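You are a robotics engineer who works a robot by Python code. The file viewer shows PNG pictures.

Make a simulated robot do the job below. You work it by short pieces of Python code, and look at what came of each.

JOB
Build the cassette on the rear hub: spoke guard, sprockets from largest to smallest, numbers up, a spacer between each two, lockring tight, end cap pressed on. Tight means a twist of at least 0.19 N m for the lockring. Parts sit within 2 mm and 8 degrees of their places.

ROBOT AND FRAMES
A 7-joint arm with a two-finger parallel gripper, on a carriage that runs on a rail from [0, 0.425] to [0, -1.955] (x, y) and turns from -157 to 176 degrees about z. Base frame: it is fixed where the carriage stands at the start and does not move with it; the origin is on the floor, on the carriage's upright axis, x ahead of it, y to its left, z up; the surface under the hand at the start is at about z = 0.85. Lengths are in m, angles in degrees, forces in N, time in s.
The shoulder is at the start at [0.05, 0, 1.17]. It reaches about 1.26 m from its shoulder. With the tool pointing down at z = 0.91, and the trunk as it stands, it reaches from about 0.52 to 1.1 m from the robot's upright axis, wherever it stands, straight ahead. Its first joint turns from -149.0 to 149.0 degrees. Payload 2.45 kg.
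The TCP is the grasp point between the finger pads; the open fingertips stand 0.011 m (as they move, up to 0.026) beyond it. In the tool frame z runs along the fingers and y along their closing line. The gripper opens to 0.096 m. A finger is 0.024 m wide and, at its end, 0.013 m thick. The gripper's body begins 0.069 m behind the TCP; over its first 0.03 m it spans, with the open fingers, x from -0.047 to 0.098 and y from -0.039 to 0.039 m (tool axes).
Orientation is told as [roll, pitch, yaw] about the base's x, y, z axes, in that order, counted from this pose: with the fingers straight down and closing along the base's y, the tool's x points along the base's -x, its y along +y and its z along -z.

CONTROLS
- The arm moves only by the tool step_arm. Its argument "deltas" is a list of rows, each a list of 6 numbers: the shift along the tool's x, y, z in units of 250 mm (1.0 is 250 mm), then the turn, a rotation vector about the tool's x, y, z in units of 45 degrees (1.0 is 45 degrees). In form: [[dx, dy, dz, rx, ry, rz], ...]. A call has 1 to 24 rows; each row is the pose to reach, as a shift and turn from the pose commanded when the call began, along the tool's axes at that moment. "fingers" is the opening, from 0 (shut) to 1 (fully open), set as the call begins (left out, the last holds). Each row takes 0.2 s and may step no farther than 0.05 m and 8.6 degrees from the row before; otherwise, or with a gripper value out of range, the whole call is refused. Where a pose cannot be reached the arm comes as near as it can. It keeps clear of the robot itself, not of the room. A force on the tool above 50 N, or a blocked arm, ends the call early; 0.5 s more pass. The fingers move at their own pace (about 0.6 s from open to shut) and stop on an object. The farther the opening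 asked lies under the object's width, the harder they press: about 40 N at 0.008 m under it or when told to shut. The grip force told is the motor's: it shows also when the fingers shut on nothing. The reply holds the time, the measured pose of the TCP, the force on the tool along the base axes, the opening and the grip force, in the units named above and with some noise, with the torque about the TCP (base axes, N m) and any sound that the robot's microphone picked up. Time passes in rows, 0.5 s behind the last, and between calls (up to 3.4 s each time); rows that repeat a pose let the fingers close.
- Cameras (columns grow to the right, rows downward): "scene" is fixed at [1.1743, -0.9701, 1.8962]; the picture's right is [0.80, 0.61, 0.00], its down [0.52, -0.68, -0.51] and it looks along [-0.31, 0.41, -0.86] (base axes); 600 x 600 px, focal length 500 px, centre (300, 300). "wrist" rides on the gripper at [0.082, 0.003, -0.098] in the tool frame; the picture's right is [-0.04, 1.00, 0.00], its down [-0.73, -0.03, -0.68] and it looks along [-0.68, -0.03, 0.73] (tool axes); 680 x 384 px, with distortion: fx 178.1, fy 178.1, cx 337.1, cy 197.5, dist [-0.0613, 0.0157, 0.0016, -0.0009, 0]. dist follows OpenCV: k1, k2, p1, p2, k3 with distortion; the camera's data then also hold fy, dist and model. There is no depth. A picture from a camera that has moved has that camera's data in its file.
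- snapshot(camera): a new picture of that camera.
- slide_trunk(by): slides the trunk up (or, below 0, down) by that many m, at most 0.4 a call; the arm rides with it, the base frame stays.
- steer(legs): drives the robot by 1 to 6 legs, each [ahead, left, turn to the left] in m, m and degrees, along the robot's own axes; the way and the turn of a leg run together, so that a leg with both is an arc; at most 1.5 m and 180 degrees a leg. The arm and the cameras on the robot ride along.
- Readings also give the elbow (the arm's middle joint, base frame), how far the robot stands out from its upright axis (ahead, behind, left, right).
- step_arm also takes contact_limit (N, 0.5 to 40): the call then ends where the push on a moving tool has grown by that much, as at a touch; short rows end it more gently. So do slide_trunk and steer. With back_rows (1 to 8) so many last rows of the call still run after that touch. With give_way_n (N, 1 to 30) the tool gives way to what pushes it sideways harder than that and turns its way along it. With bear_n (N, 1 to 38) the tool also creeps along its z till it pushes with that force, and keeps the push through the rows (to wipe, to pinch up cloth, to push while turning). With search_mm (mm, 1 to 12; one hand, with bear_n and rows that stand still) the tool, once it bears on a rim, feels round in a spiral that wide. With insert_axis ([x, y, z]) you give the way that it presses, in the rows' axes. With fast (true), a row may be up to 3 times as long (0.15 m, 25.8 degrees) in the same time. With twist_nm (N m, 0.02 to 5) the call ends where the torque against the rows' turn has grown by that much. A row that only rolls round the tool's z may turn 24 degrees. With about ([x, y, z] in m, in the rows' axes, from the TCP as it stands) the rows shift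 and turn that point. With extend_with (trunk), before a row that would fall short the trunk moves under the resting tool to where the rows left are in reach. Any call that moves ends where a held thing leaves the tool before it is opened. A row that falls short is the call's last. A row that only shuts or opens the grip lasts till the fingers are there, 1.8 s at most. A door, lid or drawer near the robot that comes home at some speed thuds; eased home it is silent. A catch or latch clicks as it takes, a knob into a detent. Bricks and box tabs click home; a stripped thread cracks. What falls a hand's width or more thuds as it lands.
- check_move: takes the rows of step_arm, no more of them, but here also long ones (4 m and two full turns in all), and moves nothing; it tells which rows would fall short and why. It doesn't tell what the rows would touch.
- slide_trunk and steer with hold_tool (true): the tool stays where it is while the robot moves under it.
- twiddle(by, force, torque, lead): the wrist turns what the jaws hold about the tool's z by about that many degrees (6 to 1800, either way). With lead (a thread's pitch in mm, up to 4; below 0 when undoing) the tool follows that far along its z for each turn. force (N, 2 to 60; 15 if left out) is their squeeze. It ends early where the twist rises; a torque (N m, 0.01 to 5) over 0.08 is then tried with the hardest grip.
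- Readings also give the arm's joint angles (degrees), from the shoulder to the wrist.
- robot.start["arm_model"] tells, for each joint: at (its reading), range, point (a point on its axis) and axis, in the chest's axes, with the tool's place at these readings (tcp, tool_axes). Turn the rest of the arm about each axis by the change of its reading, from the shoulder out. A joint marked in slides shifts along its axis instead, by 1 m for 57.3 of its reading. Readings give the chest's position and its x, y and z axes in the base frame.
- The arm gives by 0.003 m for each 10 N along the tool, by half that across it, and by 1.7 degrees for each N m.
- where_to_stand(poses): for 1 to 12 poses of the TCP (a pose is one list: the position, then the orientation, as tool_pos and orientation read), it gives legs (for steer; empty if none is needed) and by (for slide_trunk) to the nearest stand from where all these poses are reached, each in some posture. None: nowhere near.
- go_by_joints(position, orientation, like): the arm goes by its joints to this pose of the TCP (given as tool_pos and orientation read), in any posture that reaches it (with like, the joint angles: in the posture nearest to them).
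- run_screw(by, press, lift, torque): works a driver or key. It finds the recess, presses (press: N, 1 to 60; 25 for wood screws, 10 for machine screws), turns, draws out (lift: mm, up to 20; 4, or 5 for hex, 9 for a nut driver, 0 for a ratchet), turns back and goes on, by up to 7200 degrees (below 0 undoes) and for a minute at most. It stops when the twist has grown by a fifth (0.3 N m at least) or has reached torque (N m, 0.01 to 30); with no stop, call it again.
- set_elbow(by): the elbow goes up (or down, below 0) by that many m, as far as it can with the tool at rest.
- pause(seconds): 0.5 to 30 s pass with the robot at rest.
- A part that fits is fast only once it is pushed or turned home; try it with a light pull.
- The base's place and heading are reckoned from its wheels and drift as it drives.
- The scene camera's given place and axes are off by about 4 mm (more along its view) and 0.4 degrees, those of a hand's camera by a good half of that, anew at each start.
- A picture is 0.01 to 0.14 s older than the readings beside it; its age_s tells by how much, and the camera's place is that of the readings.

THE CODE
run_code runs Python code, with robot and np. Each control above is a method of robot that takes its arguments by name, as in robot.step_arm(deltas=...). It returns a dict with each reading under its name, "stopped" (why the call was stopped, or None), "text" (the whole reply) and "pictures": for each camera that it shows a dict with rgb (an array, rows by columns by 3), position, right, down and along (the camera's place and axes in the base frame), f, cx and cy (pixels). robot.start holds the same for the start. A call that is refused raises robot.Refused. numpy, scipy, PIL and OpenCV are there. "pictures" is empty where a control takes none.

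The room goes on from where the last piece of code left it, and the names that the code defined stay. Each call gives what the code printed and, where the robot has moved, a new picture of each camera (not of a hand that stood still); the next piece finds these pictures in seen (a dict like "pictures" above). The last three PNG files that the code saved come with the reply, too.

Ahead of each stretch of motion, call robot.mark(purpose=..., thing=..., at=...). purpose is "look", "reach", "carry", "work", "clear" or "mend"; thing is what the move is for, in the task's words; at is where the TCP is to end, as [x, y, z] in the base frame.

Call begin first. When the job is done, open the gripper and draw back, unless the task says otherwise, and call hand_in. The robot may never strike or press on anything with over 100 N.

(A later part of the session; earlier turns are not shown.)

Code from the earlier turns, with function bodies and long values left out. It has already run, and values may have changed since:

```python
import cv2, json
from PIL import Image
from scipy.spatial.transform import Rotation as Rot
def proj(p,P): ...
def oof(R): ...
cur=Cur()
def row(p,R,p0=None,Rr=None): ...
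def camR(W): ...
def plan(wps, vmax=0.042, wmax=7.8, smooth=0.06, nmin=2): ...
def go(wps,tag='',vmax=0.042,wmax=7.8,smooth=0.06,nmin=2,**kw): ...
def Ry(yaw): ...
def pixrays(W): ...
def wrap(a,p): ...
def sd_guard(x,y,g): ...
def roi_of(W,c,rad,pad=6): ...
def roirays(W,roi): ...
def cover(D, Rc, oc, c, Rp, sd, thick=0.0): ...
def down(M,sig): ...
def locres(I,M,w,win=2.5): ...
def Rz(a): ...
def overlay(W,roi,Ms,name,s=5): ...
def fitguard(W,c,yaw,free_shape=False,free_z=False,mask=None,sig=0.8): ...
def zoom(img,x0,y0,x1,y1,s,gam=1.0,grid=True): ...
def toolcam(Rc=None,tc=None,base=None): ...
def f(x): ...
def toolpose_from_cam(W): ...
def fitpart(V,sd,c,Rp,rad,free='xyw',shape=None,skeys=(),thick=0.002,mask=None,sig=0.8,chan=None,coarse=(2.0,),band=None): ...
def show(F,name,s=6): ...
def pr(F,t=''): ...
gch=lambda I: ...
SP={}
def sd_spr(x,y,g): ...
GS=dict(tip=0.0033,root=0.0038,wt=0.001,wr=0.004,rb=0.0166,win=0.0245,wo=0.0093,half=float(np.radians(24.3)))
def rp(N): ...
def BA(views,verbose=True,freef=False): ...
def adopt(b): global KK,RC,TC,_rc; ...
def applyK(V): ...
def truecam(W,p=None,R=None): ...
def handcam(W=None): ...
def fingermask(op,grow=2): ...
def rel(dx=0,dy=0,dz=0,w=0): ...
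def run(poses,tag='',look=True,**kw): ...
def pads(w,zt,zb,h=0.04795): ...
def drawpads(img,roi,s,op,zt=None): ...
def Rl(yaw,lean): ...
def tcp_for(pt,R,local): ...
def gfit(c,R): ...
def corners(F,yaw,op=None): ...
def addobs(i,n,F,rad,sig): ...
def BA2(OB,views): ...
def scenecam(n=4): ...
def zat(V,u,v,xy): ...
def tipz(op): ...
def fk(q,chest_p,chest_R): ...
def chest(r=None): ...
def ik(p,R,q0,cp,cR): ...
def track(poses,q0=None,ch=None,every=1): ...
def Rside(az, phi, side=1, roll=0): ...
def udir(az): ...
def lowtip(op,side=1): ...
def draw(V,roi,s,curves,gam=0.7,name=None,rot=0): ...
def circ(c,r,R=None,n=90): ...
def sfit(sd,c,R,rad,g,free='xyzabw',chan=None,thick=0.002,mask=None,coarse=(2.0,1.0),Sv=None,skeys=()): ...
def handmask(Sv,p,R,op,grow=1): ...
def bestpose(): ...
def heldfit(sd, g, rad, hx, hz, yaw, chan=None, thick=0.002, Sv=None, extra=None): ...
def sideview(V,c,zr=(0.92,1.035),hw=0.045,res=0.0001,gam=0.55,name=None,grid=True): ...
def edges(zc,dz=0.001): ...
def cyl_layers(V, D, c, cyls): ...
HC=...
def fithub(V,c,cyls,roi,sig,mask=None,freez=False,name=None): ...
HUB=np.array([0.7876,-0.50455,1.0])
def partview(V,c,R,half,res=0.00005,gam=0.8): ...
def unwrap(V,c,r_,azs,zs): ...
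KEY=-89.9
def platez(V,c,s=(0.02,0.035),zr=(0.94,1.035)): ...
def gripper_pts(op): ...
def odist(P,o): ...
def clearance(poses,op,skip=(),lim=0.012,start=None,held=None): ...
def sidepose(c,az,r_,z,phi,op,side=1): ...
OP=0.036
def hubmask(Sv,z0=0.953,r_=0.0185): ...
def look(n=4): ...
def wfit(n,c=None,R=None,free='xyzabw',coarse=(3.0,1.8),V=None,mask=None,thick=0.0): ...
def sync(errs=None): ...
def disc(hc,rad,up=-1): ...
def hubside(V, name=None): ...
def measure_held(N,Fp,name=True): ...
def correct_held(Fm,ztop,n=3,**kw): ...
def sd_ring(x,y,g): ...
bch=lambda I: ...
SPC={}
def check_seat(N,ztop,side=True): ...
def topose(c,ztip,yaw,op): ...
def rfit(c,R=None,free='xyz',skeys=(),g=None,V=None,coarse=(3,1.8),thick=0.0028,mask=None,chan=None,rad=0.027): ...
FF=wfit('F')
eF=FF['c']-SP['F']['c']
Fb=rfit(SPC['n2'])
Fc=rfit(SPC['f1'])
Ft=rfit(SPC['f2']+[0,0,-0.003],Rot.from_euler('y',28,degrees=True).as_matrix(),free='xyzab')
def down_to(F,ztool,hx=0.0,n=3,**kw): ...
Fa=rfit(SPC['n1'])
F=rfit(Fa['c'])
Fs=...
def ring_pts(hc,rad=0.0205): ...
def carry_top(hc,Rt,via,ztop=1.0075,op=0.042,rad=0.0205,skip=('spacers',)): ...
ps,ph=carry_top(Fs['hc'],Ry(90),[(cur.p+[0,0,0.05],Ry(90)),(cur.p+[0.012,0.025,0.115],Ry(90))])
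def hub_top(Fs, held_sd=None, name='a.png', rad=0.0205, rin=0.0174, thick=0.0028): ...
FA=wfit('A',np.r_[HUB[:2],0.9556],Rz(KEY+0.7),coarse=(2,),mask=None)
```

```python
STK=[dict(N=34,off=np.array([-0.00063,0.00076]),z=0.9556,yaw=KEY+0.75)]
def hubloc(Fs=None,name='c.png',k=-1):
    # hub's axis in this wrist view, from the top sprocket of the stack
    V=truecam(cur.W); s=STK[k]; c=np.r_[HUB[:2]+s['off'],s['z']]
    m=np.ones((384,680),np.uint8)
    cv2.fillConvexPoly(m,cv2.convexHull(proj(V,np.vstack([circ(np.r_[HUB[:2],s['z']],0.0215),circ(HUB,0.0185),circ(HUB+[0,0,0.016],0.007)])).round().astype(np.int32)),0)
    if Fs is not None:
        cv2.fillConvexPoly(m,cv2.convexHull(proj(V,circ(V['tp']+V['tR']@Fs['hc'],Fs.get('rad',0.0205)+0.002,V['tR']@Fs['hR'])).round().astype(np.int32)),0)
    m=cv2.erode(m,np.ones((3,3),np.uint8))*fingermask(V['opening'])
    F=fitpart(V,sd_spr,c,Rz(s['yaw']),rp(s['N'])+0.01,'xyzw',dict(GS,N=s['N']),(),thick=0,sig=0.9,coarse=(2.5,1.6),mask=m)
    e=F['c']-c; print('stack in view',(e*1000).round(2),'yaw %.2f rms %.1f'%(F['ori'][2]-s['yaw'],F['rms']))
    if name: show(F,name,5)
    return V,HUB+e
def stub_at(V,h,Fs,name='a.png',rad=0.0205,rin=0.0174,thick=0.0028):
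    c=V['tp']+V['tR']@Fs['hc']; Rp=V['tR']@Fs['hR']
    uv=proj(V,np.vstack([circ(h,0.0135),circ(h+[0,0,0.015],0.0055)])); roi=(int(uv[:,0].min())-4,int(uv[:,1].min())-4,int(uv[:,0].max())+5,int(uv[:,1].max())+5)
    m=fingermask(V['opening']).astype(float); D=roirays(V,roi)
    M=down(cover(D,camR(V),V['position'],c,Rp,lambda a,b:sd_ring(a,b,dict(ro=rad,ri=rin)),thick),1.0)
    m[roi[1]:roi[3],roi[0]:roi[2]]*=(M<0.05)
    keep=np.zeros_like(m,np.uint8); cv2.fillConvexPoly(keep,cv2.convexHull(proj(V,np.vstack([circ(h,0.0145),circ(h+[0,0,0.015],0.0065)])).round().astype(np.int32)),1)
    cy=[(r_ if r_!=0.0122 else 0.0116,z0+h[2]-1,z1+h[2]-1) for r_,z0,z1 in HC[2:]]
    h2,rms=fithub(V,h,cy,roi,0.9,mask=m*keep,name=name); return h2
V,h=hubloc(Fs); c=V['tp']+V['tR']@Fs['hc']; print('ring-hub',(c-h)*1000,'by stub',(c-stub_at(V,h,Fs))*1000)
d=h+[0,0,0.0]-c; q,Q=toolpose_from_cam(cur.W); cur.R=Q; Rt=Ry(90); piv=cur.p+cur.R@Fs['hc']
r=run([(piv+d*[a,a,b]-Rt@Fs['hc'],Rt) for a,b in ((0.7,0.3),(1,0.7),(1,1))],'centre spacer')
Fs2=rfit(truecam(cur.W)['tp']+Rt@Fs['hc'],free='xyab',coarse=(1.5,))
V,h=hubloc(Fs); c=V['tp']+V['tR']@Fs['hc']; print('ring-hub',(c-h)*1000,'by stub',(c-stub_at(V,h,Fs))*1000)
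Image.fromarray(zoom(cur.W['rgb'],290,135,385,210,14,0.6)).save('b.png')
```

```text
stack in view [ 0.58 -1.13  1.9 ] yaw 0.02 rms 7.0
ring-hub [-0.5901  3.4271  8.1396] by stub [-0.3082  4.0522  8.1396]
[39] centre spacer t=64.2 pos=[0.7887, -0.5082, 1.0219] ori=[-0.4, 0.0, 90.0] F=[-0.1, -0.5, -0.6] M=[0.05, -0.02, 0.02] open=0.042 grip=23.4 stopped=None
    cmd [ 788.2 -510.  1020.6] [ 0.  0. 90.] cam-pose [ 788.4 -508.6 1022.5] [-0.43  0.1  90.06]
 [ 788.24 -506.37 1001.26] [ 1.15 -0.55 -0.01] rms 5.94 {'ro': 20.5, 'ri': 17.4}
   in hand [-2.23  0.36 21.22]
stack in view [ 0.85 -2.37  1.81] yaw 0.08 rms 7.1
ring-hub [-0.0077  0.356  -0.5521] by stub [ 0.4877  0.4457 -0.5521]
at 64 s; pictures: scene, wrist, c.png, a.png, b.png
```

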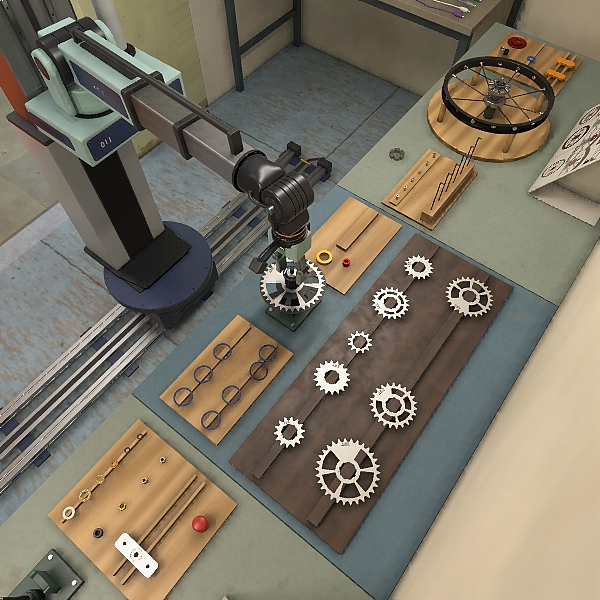

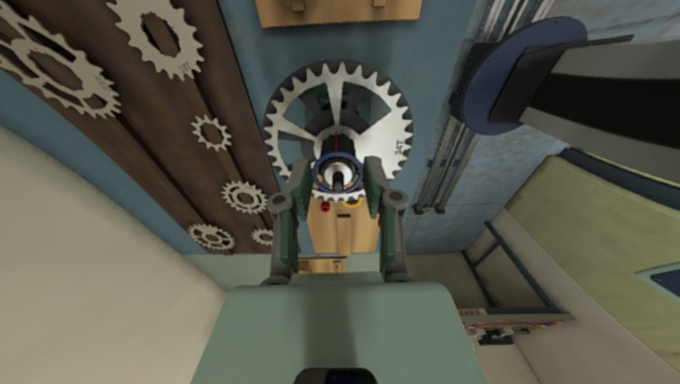

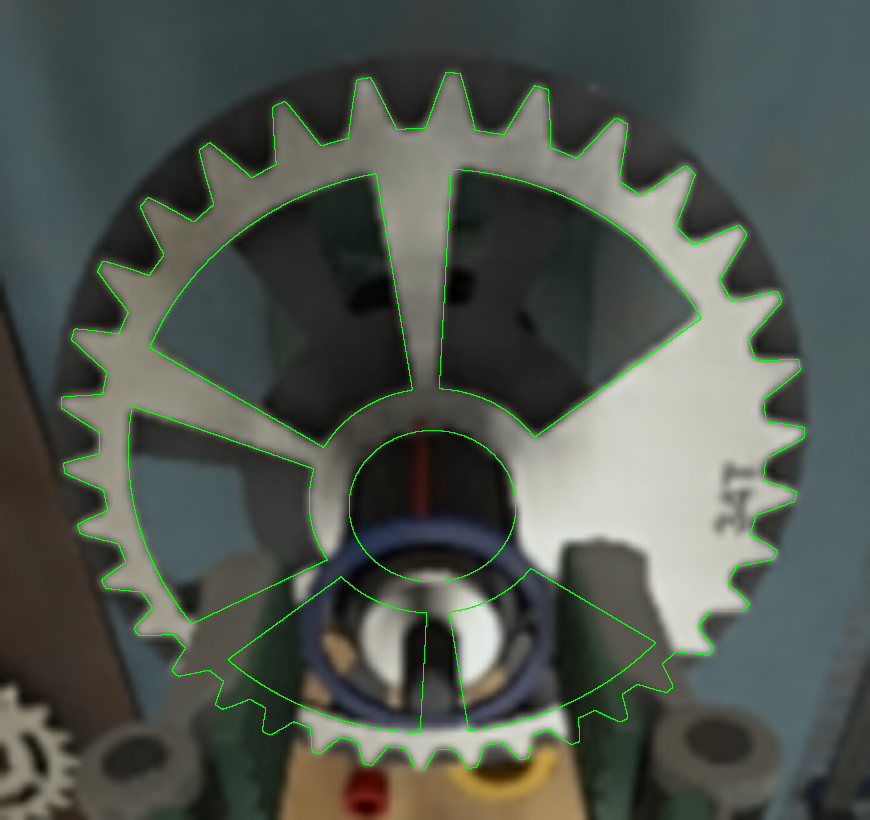

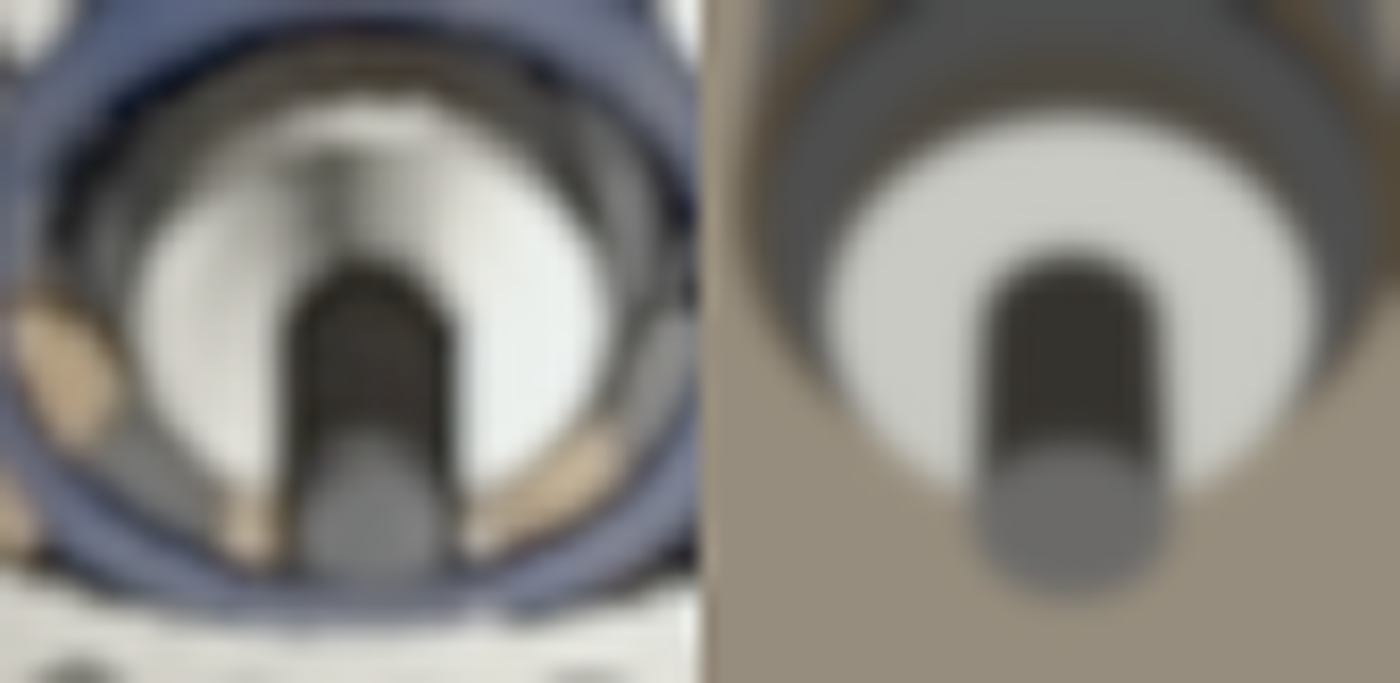

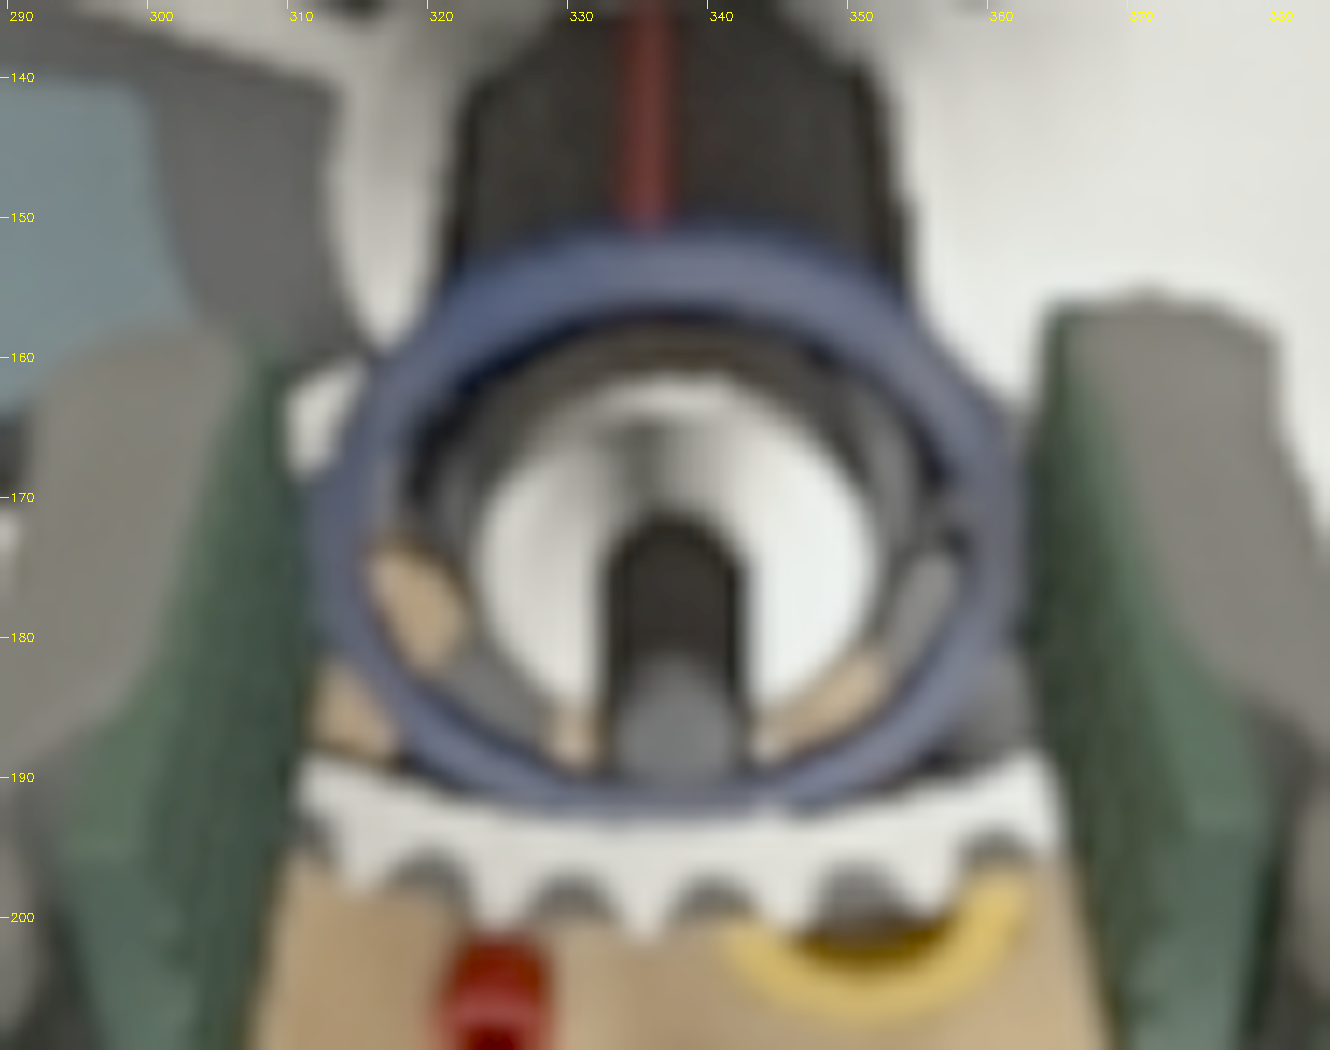

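```python
def slide_down(dxy,dz,tag,lim=3,first=(0.003,0.006,0.009,0.013)):
    p0=cur.p+np.r_[dxy,0]; zs=[z for z in first if z<dz-0.002]; n=max(1,int(np.ceil((dz-(zs[-1] if zs else 0))/0.005)))
    zs+=list(np.linspace(zs[-1] if zs else 0,dz,n+1)[1:])
    return run([(p0-[0,0,z],cur.R) for z in zs],tag,contact_limit=lim)
r=slide_down([-0.0003,-0.0003],0.0372,'spacer down')
V,h=hubloc(Fs); c=V['tp']+V['tR']@Fs['hc']; print('ring-hub',(c-h)*1000,'tip above stack',(V['tp'][2]-tipz(cur.W['opening'])-(h[2]-1)-STK[-1]['z'])*1000)
Image.fromarray(zoom(cur.W['rgb'],280,125,395,240,10,0.6)).save('b.png')
```

```text
[40] spacer down t=66.4 pos=[0.7881, -0.5092, 0.9984] ori=[-0.4, 0.1, 90.0] F=[-1.3, -0.4, -0.4] M=[-0.02, 0.03, 0.0] open=0.042 grip=23.3 stopped=stopped in row 9: the force on the tool changed by as much as was asked; the commanded pose now lies on the row's line, as far along as the tool got
    cmd [ 787.9 -510.3  998.4] [ 0.  0. 90.] cam-pose [ 787.4 -509.5  996.7] [-0.42  0.09 90.06]
stack in view [-0.15 -3.32 -0.34] yaw 0.09 rms 6.0
ring-hub [ -0.0206   0.4152 -24.1927] tip above stack 15.536246180001934
at 66 s; pictures: scene, wrist, c.png, b.png
```

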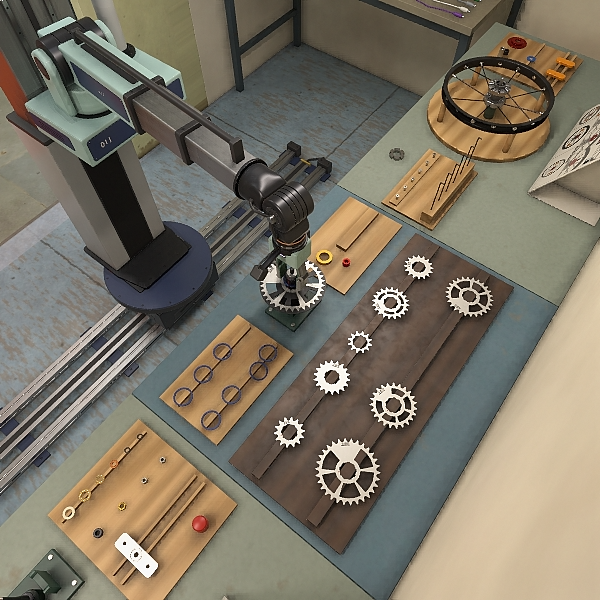

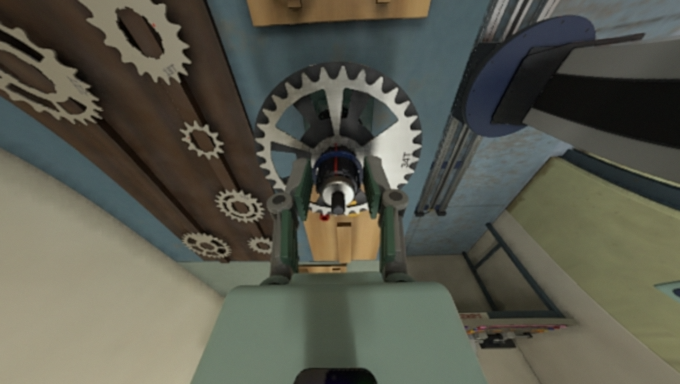

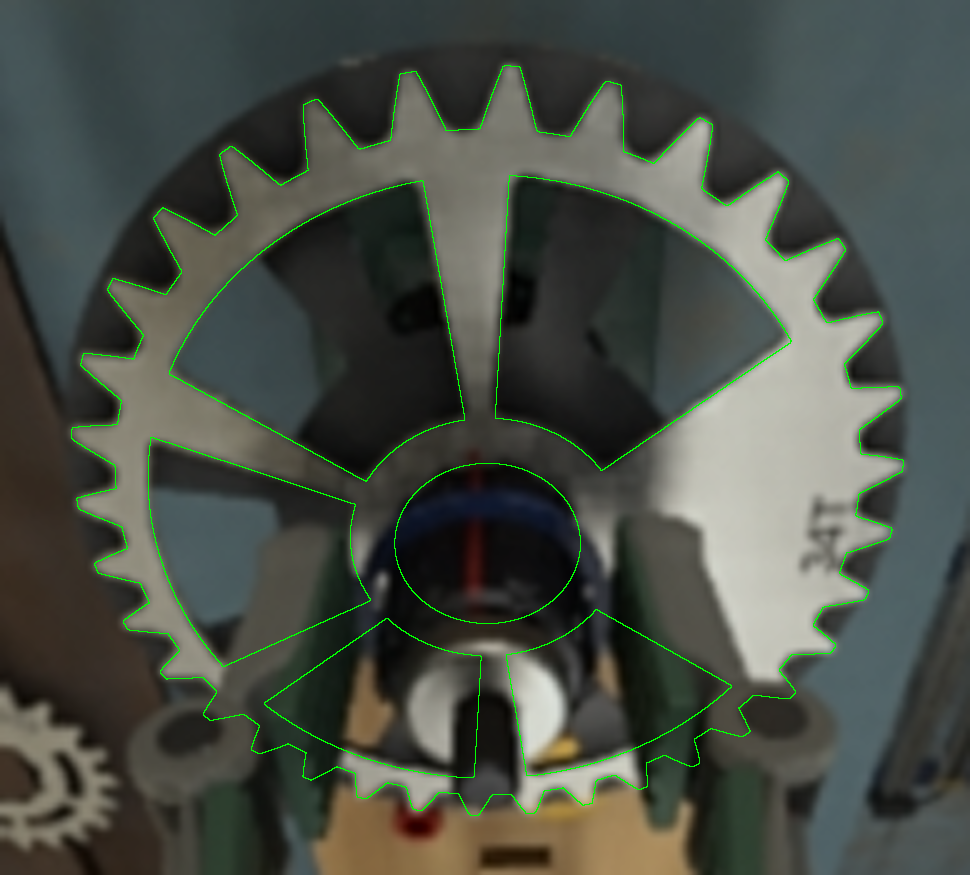

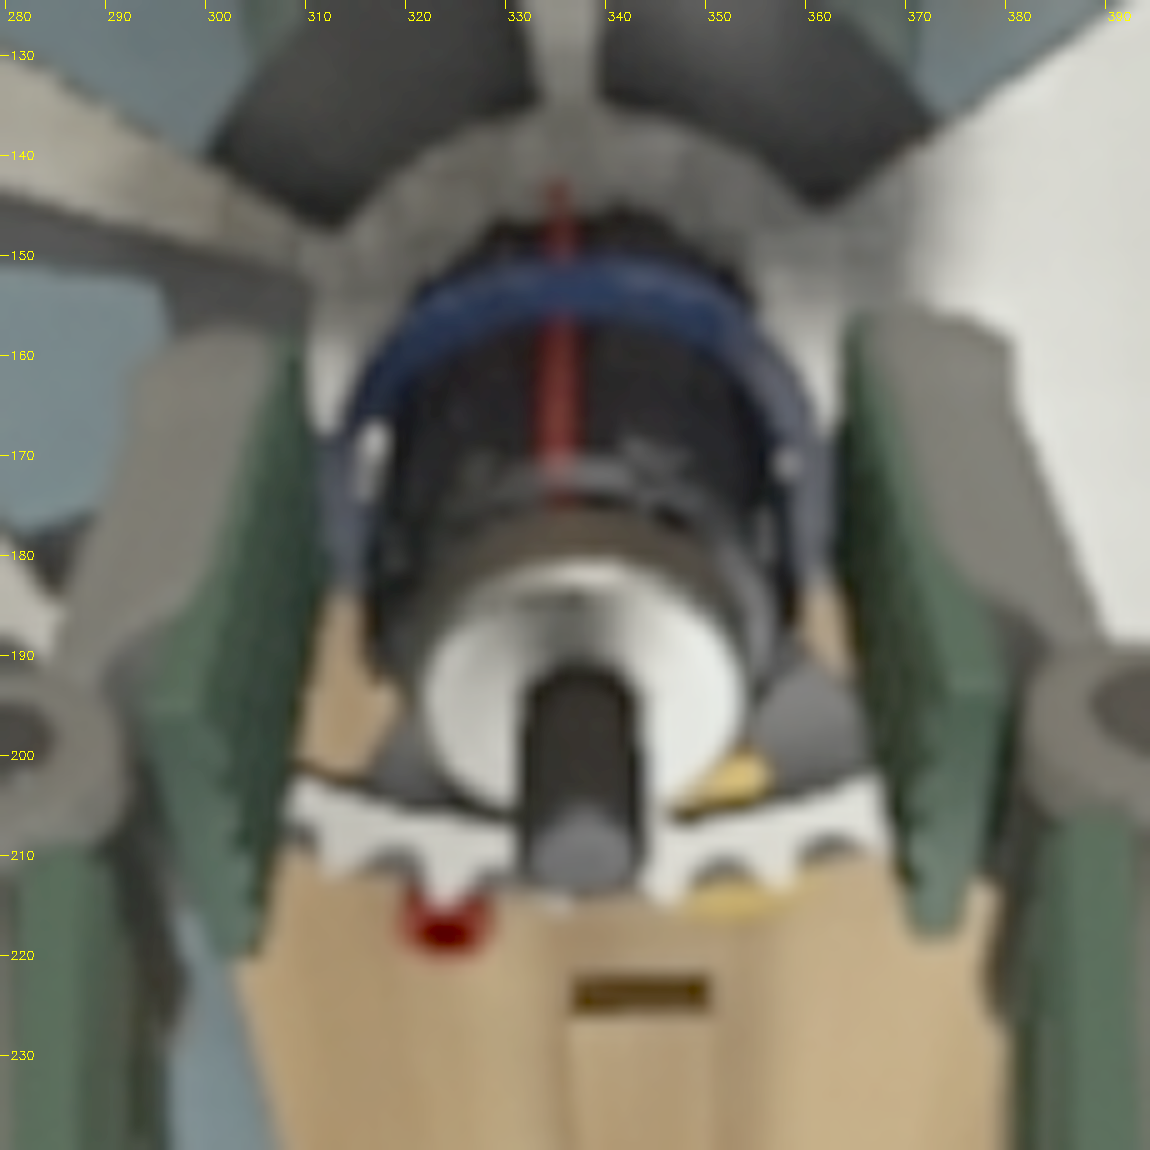

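```python
r=slide_down([-0.0003,-0.0002],0.0143,'spacer down',lim=6,first=())
V,h=hubloc(Fs); c=V['tp']+V['tR']@Fs['hc']; gap=(V['tp'][2]-tipz(cur.W['opening'])-(h[2]-1)-STK[-1]['z']); print('ring-hub',(c-h)*1000,'tip above stack',gap*1000)
Image.fromarray(zoom(cur.W['rgb'],280,125,395,240,10,0.6)).save('b.png')
cB=SP['B']['c']
for AZB in (0,10,20):
    pre=sidepose(cB,AZB,rp(30)+0.008,0.8760,30,OP); print(AZB); clearance([pre],OP,start=pre,skip='B')
    c2=cB+udir(AZB)*0.02; rf=(c2[0]-1.0955+0.012*np.sin(np.radians(abs(AZB))))/np.cos(np.radians(AZB))
    clearance([sidepose(c2,AZB,rf,0.8734,16.5,OP)],OP,start=sidepose(c2,AZB,rp(30)+0.005,0.8748,27,OP),skip='B'); print(rf)
```

```text
[41] spacer down t=67.4 pos=[0.7888, -0.5077, 0.9835] ori=[-0.4, 0.1, 90.0] F=[0.3, 0.1, 0.3] M=[0.04, 0.0, 0.0] open=0.042 grip=23.9 stopped=None
    cmd [ 787.6 -510.5  984.1] [ 0.  0. 90.] cam-pose [ 788.2 -508.6  983.2] [-0.3  -0.   90.05]
stack in view [ 0.71 -2.25  0.94] yaw 0.04 rms 6.7
ring-hub [ -0.1258   0.2441 -38.9487] tip above stack 0.7768093472010351
0
clearance: {'finger-board': (np.float64(6.4), 0), 'knuckle-H': (np.float64(7.2), 0), 'link-H': (np.float64(8.2), 0), 'finger-H': (np.float64(9.1), 0)}
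clearance: {'finger-board': (np.float64(2.6), 0), 'finger-railF': (np.float64(3.7), 0), 'knuckle-board': (np.float64(7.6), 0), 'body-H': (np.float64(7.7), 0), 'link-board': (np.float64(7.8), 0), 'finger-table': (np.float64(8.6), 0), 'link-H': (np.float64(9.7), 0)}
0.03563275560481438
10
clearance: {'finger-board': (np.float64(6.4), 0), 'knuckle-H': (np.float64(7.2), 0), 'link-H': (np.float64(8.2), 0), 'finger-H': (np.float64(8.9), 0)}
clearance: {'finger-board': (np.float64(2.6), 0), 'finger-railF': (np.float64(3.7), 0), 'knuckle-board': (np.float64(7.6), 0), 'body-H': (np.float64(7.7), 0), 'link-board': (np.float64(7.8), 0), 'link-H': (np.float64(8.6), 0), 'finger-table': (np.float64(8.6), 0)}
0.0379898398267361
20
clearance: {'finger-board': (np.float64(6.4), 0), 'knuckle-H': (np.float64(7.2), 0), 'link-H': (np.float64(8.2), 0), 'finger-H': (np.float64(11.5), 0)}
clearance: {'finger-board': (np.float64(2.6), 0), 'finger-railF': (np.float64(3.7), 0), 'knuckle-board': (np.float64(7.6), 0), 'body-H': (np.float64(7.7), 0), 'link-board': (np.float64(7.8), 0), 'finger-table': (np.float64(8.6), 0), 'link-H': (np.float64(9.8), 0)}
0.041003673848386005
at 67 s; pictures: scene, wrist, c.png, b.png
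```

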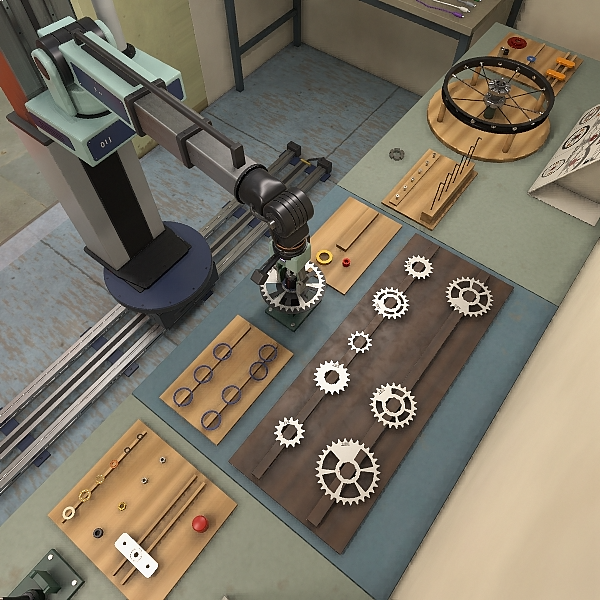

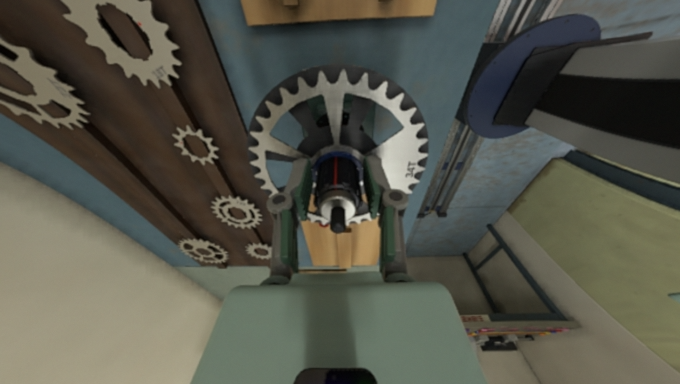

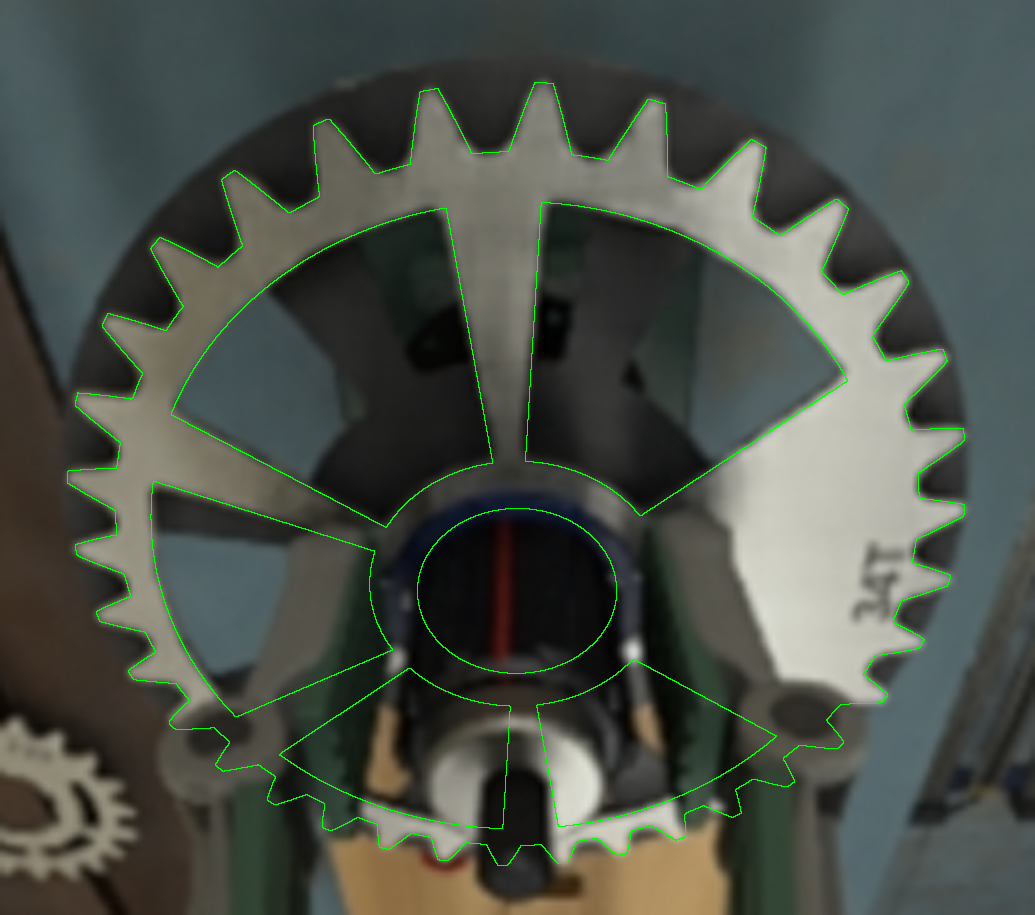

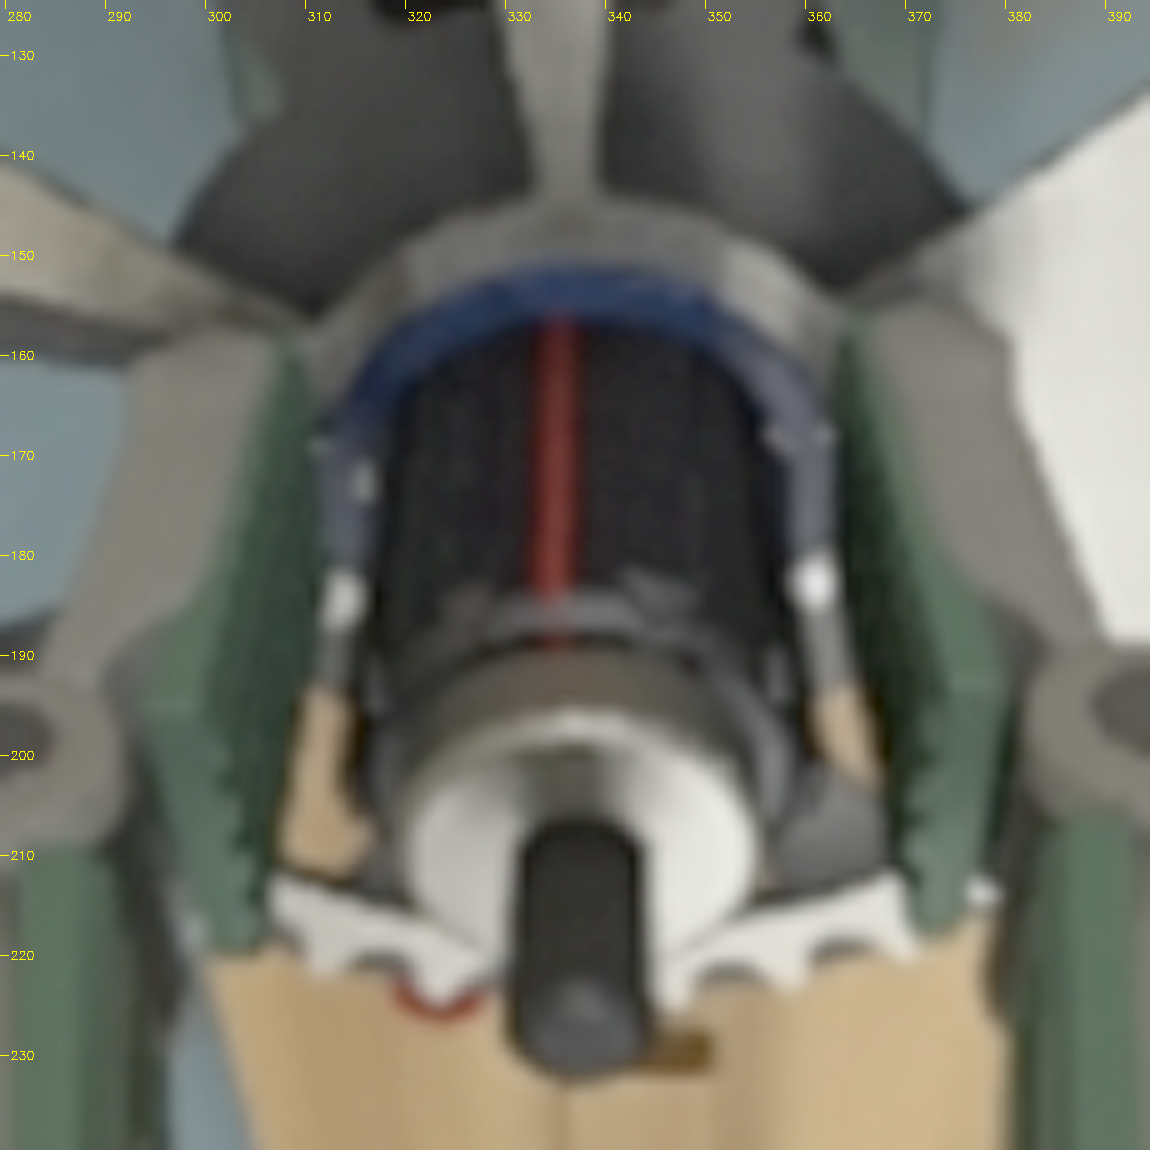

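```python
def release_top(op,thing,rise=0.066):
    robot.mark(purpose='clear',thing=thing,at=list(cur.p+[0,0,rise]))
    run([rel()],'release',fingers=op/0.096,look=False)
    return go([(cur.p+[0,0,rise],cur.R)],'rise',vmax=0.03)
r=release_top(0.051,'spacer')
V,h=hubloc(None,name=None)
draw(V,(280,95,395,200),11,[(circ(np.r_[h[:2],h[2]-1+STK[-1]['z']+0.0027],0.0205),(0,255,0))],name='b.png',gam=0.6)
AZB=5; pre=sidepose(cB,AZB,rp(30)+0.009,0.8765,30,OP)
cur.p=cur.p.copy(); q,Q=toolpose_from_cam(cur.W); print('true hand',(q-(h-HUB))*1000,'belief',cur.p*1000)
ps=plan([(np.array([0.86,-0.60,1.05]),Rside(2,70)),(pre[0]-0.04*pre[1][:,2]+[0,0,0.025],Rside(AZB,33)),pre],smooth=0.05)
clearance(ps,OP); track(ps,every=3); print(robot.check_move(deltas=[row(p,R) for p,R in ps])['text'])
```

```text
[42] release t=68.3 pos=[0.7888, -0.5077, 0.9835] ori=[-0.4, 0.1, 90.0] F=[0.5, 0.2, -0.5] M=[-0.01, -0.01, -0.03] open=0.0509 grip=0.0 stopped=None
    ['mean force: [0.28, -0.03, 0.28]']
    cmd [ 787.6 -510.5  984.1] [ 0.  0. 90.] cam-pose [ 788.2 -508.6  983.2] [-0.3  -0.   90.05]
[43] rise t=69.8 pos=[0.7867, -0.5089, 1.05] ori=[-0.4, 0.1, 90.0] F=[-0.4, 0.1, -0.2] M=[-0.02, 0.0, 0.0] open=0.0509 grip=0.1 stopped=None
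    cmd [ 787.6 -510.5 1050.1] [ 0.  0. 90.] cam-pose [ 786.1 -509.  1050.5] [-0.41  0.14 90.05]
stack in view [ 0.6  -2.89  0.92] yaw 0.07 rms 7.7
true hand [ 785.532  -506.1353 1049.6116] belief [ 787.595  -510.5    1050.0903]
clearance: {'finger-B': (np.float64(6.7), 11), 'finger-board': (np.float64(6.9), 11), 'knuckle-H': (np.float64(7.7), 11), 'link-H': (np.float64(8.7), 11), 'finger-H': (np.float64(9.1), 11), 'finger-axle': (np.float64(9.1), 0)}
0 [ 0.796 -0.521  1.05 ] [  8.  97.   8.   8.   0. -95. -99.] wrist [ 0.787 -0.521  1.266]
3 [ 0.864 -0.604  1.045] [  15.   96.    9.    9.    6.  -76. -108.] wrist [ 0.786 -0.607  1.247]
6 [ 0.932 -0.682  0.996] [  20.   89.   10.   10.   20.  -54. -121.] wrist [ 0.793 -0.692  1.162]
9 [ 1.001 -0.749  0.939] [  24.   82.   11.   11.   44.  -37. -145.] wrist [ 0.819 -0.765  1.055]
11 [ 1.028 -0.749  0.905] [  24.   80.   12.   12.   50.  -34. -150.] wrist [ 0.841 -0.765  1.014]
every row is in reach
at 70 s; pictures: scene, wrist, b.png
```

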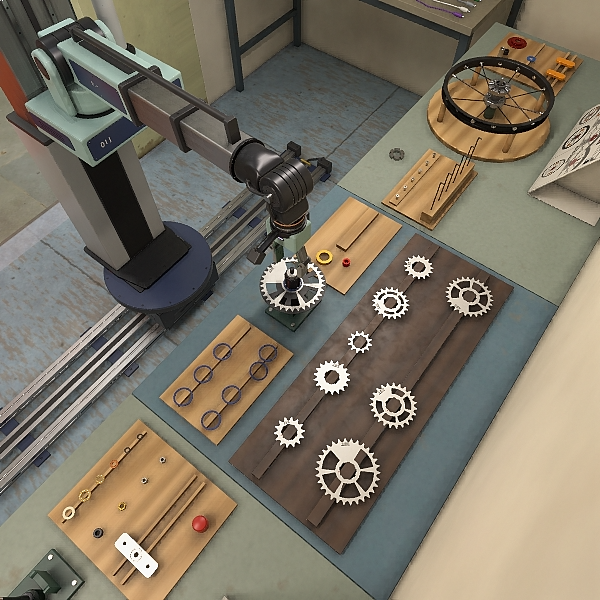

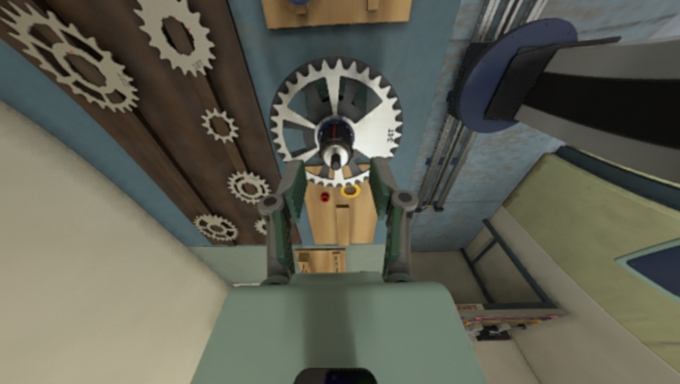

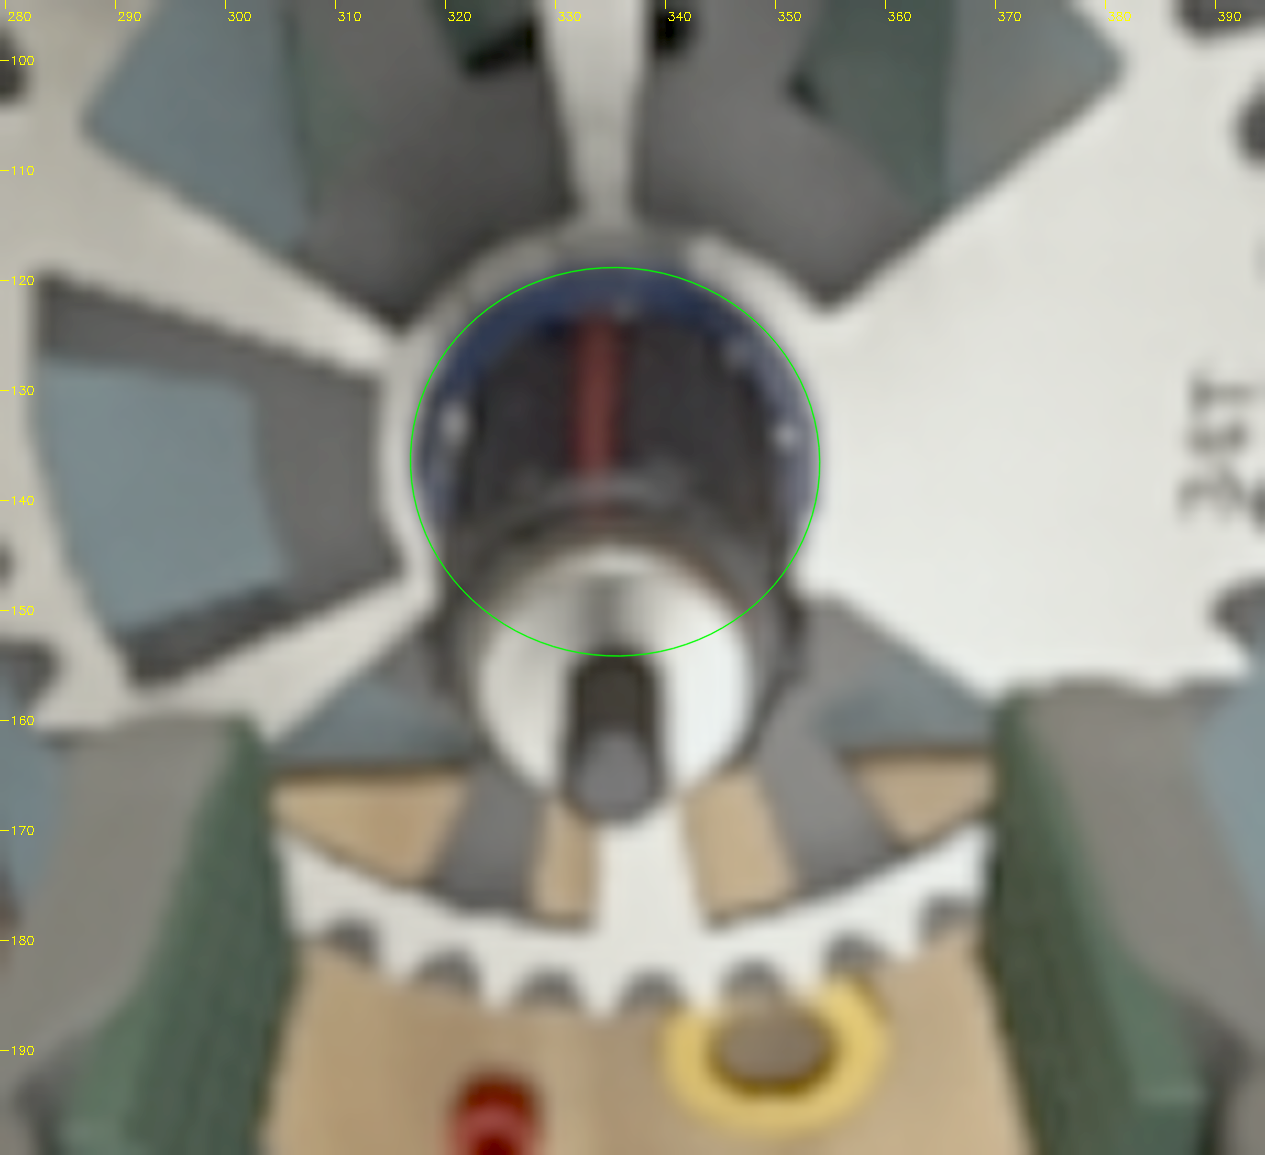

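```python
sync([h-HUB]); cur.p=cur.p+[0.001,-0.002,0]
def Rgen(az,phi,roll): return Rside(az,phi,1,roll)
print(np.abs(Rgen(5,30,180)-Rside(5,30,-1)).max(), oof(Rgen(0,90,60)))
pre=sidepose(cB,AZB,rp(30)+0.009,0.8770,30,OP,-1)
ps=plan([(np.array([0.84,-0.58,1.06]),Rgen(2,80,62)),(np.array([0.93,-0.69,1.02]),Rgen(4,55,128)),(pre[0]-0.035*pre[1][:,2]+[0,0,0.025],Rgen(AZB,33,176)),pre],smooth=0.05,wmax=8.3)
clearance(ps,OP); q=track(ps,every=3); print(len(ps),robot.check_move(deltas=[row(p,R) for p,R in ps[:24]])['text'])
hubp=(tcp_for(HUB+[0,0,0.0],Rside(55,0,-1),[0,0,0.064]),Rside(55,0,-1))
track([sidepose(cB+[0.02,0,0],AZB,0.037,0.8734,16.5,OP,-1),(np.array([0.9,-0.66,1.02]),Rside(30,5,-1)),hubp],q)
```

```text
sync [ 785.5 -506.1 1049.6] [-0.31  0.09 90.03]
1.249000902703301e-16 [ 0.  0. 30.]
clearance: {'finger-B': (np.float64(7.0), 25), 'finger-board': (np.float64(7.4), 25), 'knuckle-H': (np.float64(8.2), 25), 'link-H': (np.float64(9.2), 25), 'finger-H': (np.float64(9.5), 25), 'finger-axle': (np.float64(9.8), 2)}
0 [ 0.789 -0.511  1.05 ] [  8.  97.   8.   8.   0. -97. -96.] wrist [ 0.786 -0.512  1.267]
3 [ 0.808 -0.537  1.054] [ 10.  98.   9.   9.   2. -94. -76.] wrist [ 0.793 -0.543  1.27 ]
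6 [ 0.829 -0.565  1.058] [ 12.  98.   9.   9.   3. -90. -54.] wrist [ 0.799 -0.57   1.272]
9 [ 0.855 -0.598  1.053] [ 14.  97.   9.   9.   6. -84. -35.] wrist [ 0.804 -0.608  1.264]
12 [ 0.886 -0.636  1.04 ] [ 18.  95.  10.  10.  12. -75. -17.] wrist [ 0.804 -0.655  1.239]
15 [ 0.917 -0.674  1.026] [ 20.  93.  10.  10.  16. -65.   1.] wrist [ 0.804 -0.689  1.21 ]
18 [ 0.948 -0.706  1.001] [ 22.  90.  10.  10.  23. -55.  16.] wrist [ 0.808 -0.724  1.165]
21 [ 0.979 -0.735  0.968] [ 24.  86.  11.  11.  35. -45.  26.] wrist [ 0.812 -0.756  1.105]
24 [ 1.02  -0.75   0.917] [ 24.  81.  12.  12.  48. -35.  30.] wrist [ 0.834 -0.766  1.028]
25 [ 1.028 -0.749  0.906] [ 24.  80.  12.  12.  50. -34.  30.] wrist [ 0.841 -0.765  1.014]
26 every row is in reach
0 [ 1.074 -0.747  0.898] [ 23.  77.  13.  13.  80. -28.   3.] wrist [ 0.867 -0.765  0.96 ]
1 [ 0.9  -0.66  1.02] [ 28.  80.   9.   9.  90. -58.  -8.] wrist [ 0.713 -0.768  1.039]
2 [ 0.751 -0.557  1.   ] [ 29.  76.   6.   6.  91. -85. -14.] wrist [ 0.627 -0.734  1.   ]
at 70 s; pictures: scene, wrist
```

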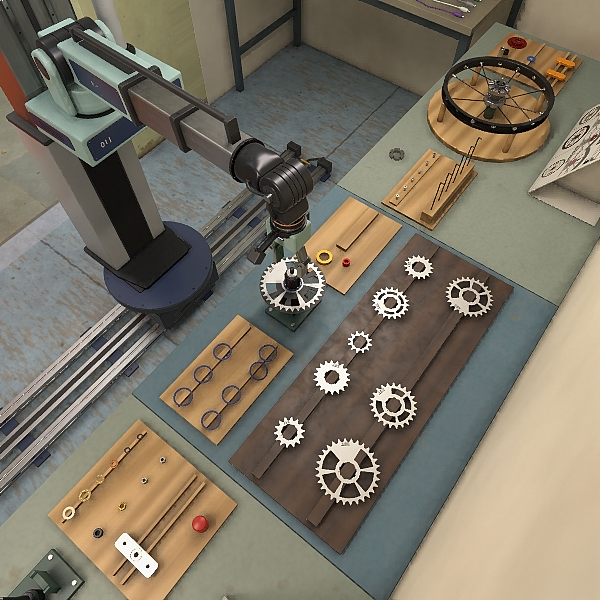

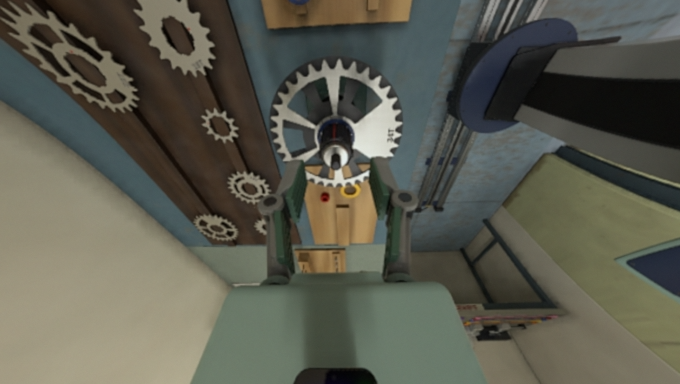

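```python
pre=sidepose(cB,AZB,rp(30)+0.011,0.8790,31,OP,-1)
wps=[(np.array([0.84,-0.58,1.06]),Rgen(2,80,58)),(np.array([0.93,-0.69,1.015]),Rgen(4,56,120)),(pre[0]-0.03*pre[1][:,2]+[0,0,0.018],Rgen(AZB,34,168)),pre]
for wm in (8.3,8.5,9,9.5):
    ps=plan(wps,smooth=0.05,wmax=wm)
    if len(ps)<=24: break
steps=[np.degrees(Rot.from_matrix(a[1].T@b[1]).magnitude()) for a,b in zip([(cur.p,cur.R)]+ps[:-1],ps)]; print(wm,len(ps),max(steps))
clearance(ps,OP)
robot.mark(purpose='reach',thing='sprocket (30 teeth)',at=list(pre[0]))
r=run(ps,'before 30T',fingers=OP/0.096,**({'fast':True} if max(steps)>8.55 else {}))
FB=wfit('B'); FH=wfit('H'); show(FB,'a.png',6)
```

```text
8.5 24 8.311910735285105
clearance: {'finger-board': (np.float64(9.6), 23), 'finger-axle': (np.float64(9.8), 1), 'finger-B': (np.float64(9.8), 23), 'finger-H': (np.float64(10.7), 23), 'knuckle-H': (np.float64(11.0), 23)}
[44] before 30T t=75.2 pos=[1.0291, -0.7525, 0.908] ori=[58.8, -0.1, -85.1] F=[-0.4, -0.1, -0.5] M=[0.0, -0.03, 0.0] open=0.0361 grip=0.1 stopped=None
    cmd [1026.3 -749.3  908.1] [ 59.   0. -85.] cam-pose [1029.1 -751.5  908.4] [ 58.82  -0.06 -85.01]
B [1113.02 -743.06  872.94] [   0.15    0.01 -139.92] vs stored [ 1.89 -1.22  0.25] rms 5.3
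H [ 973.7  -753.2   873.08] [   0.15   -0.24 -124.93] vs stored [ 1.5  -0.95  0.39] rms 10.1
at 75 s; pictures: scene, wrist, a.png
```

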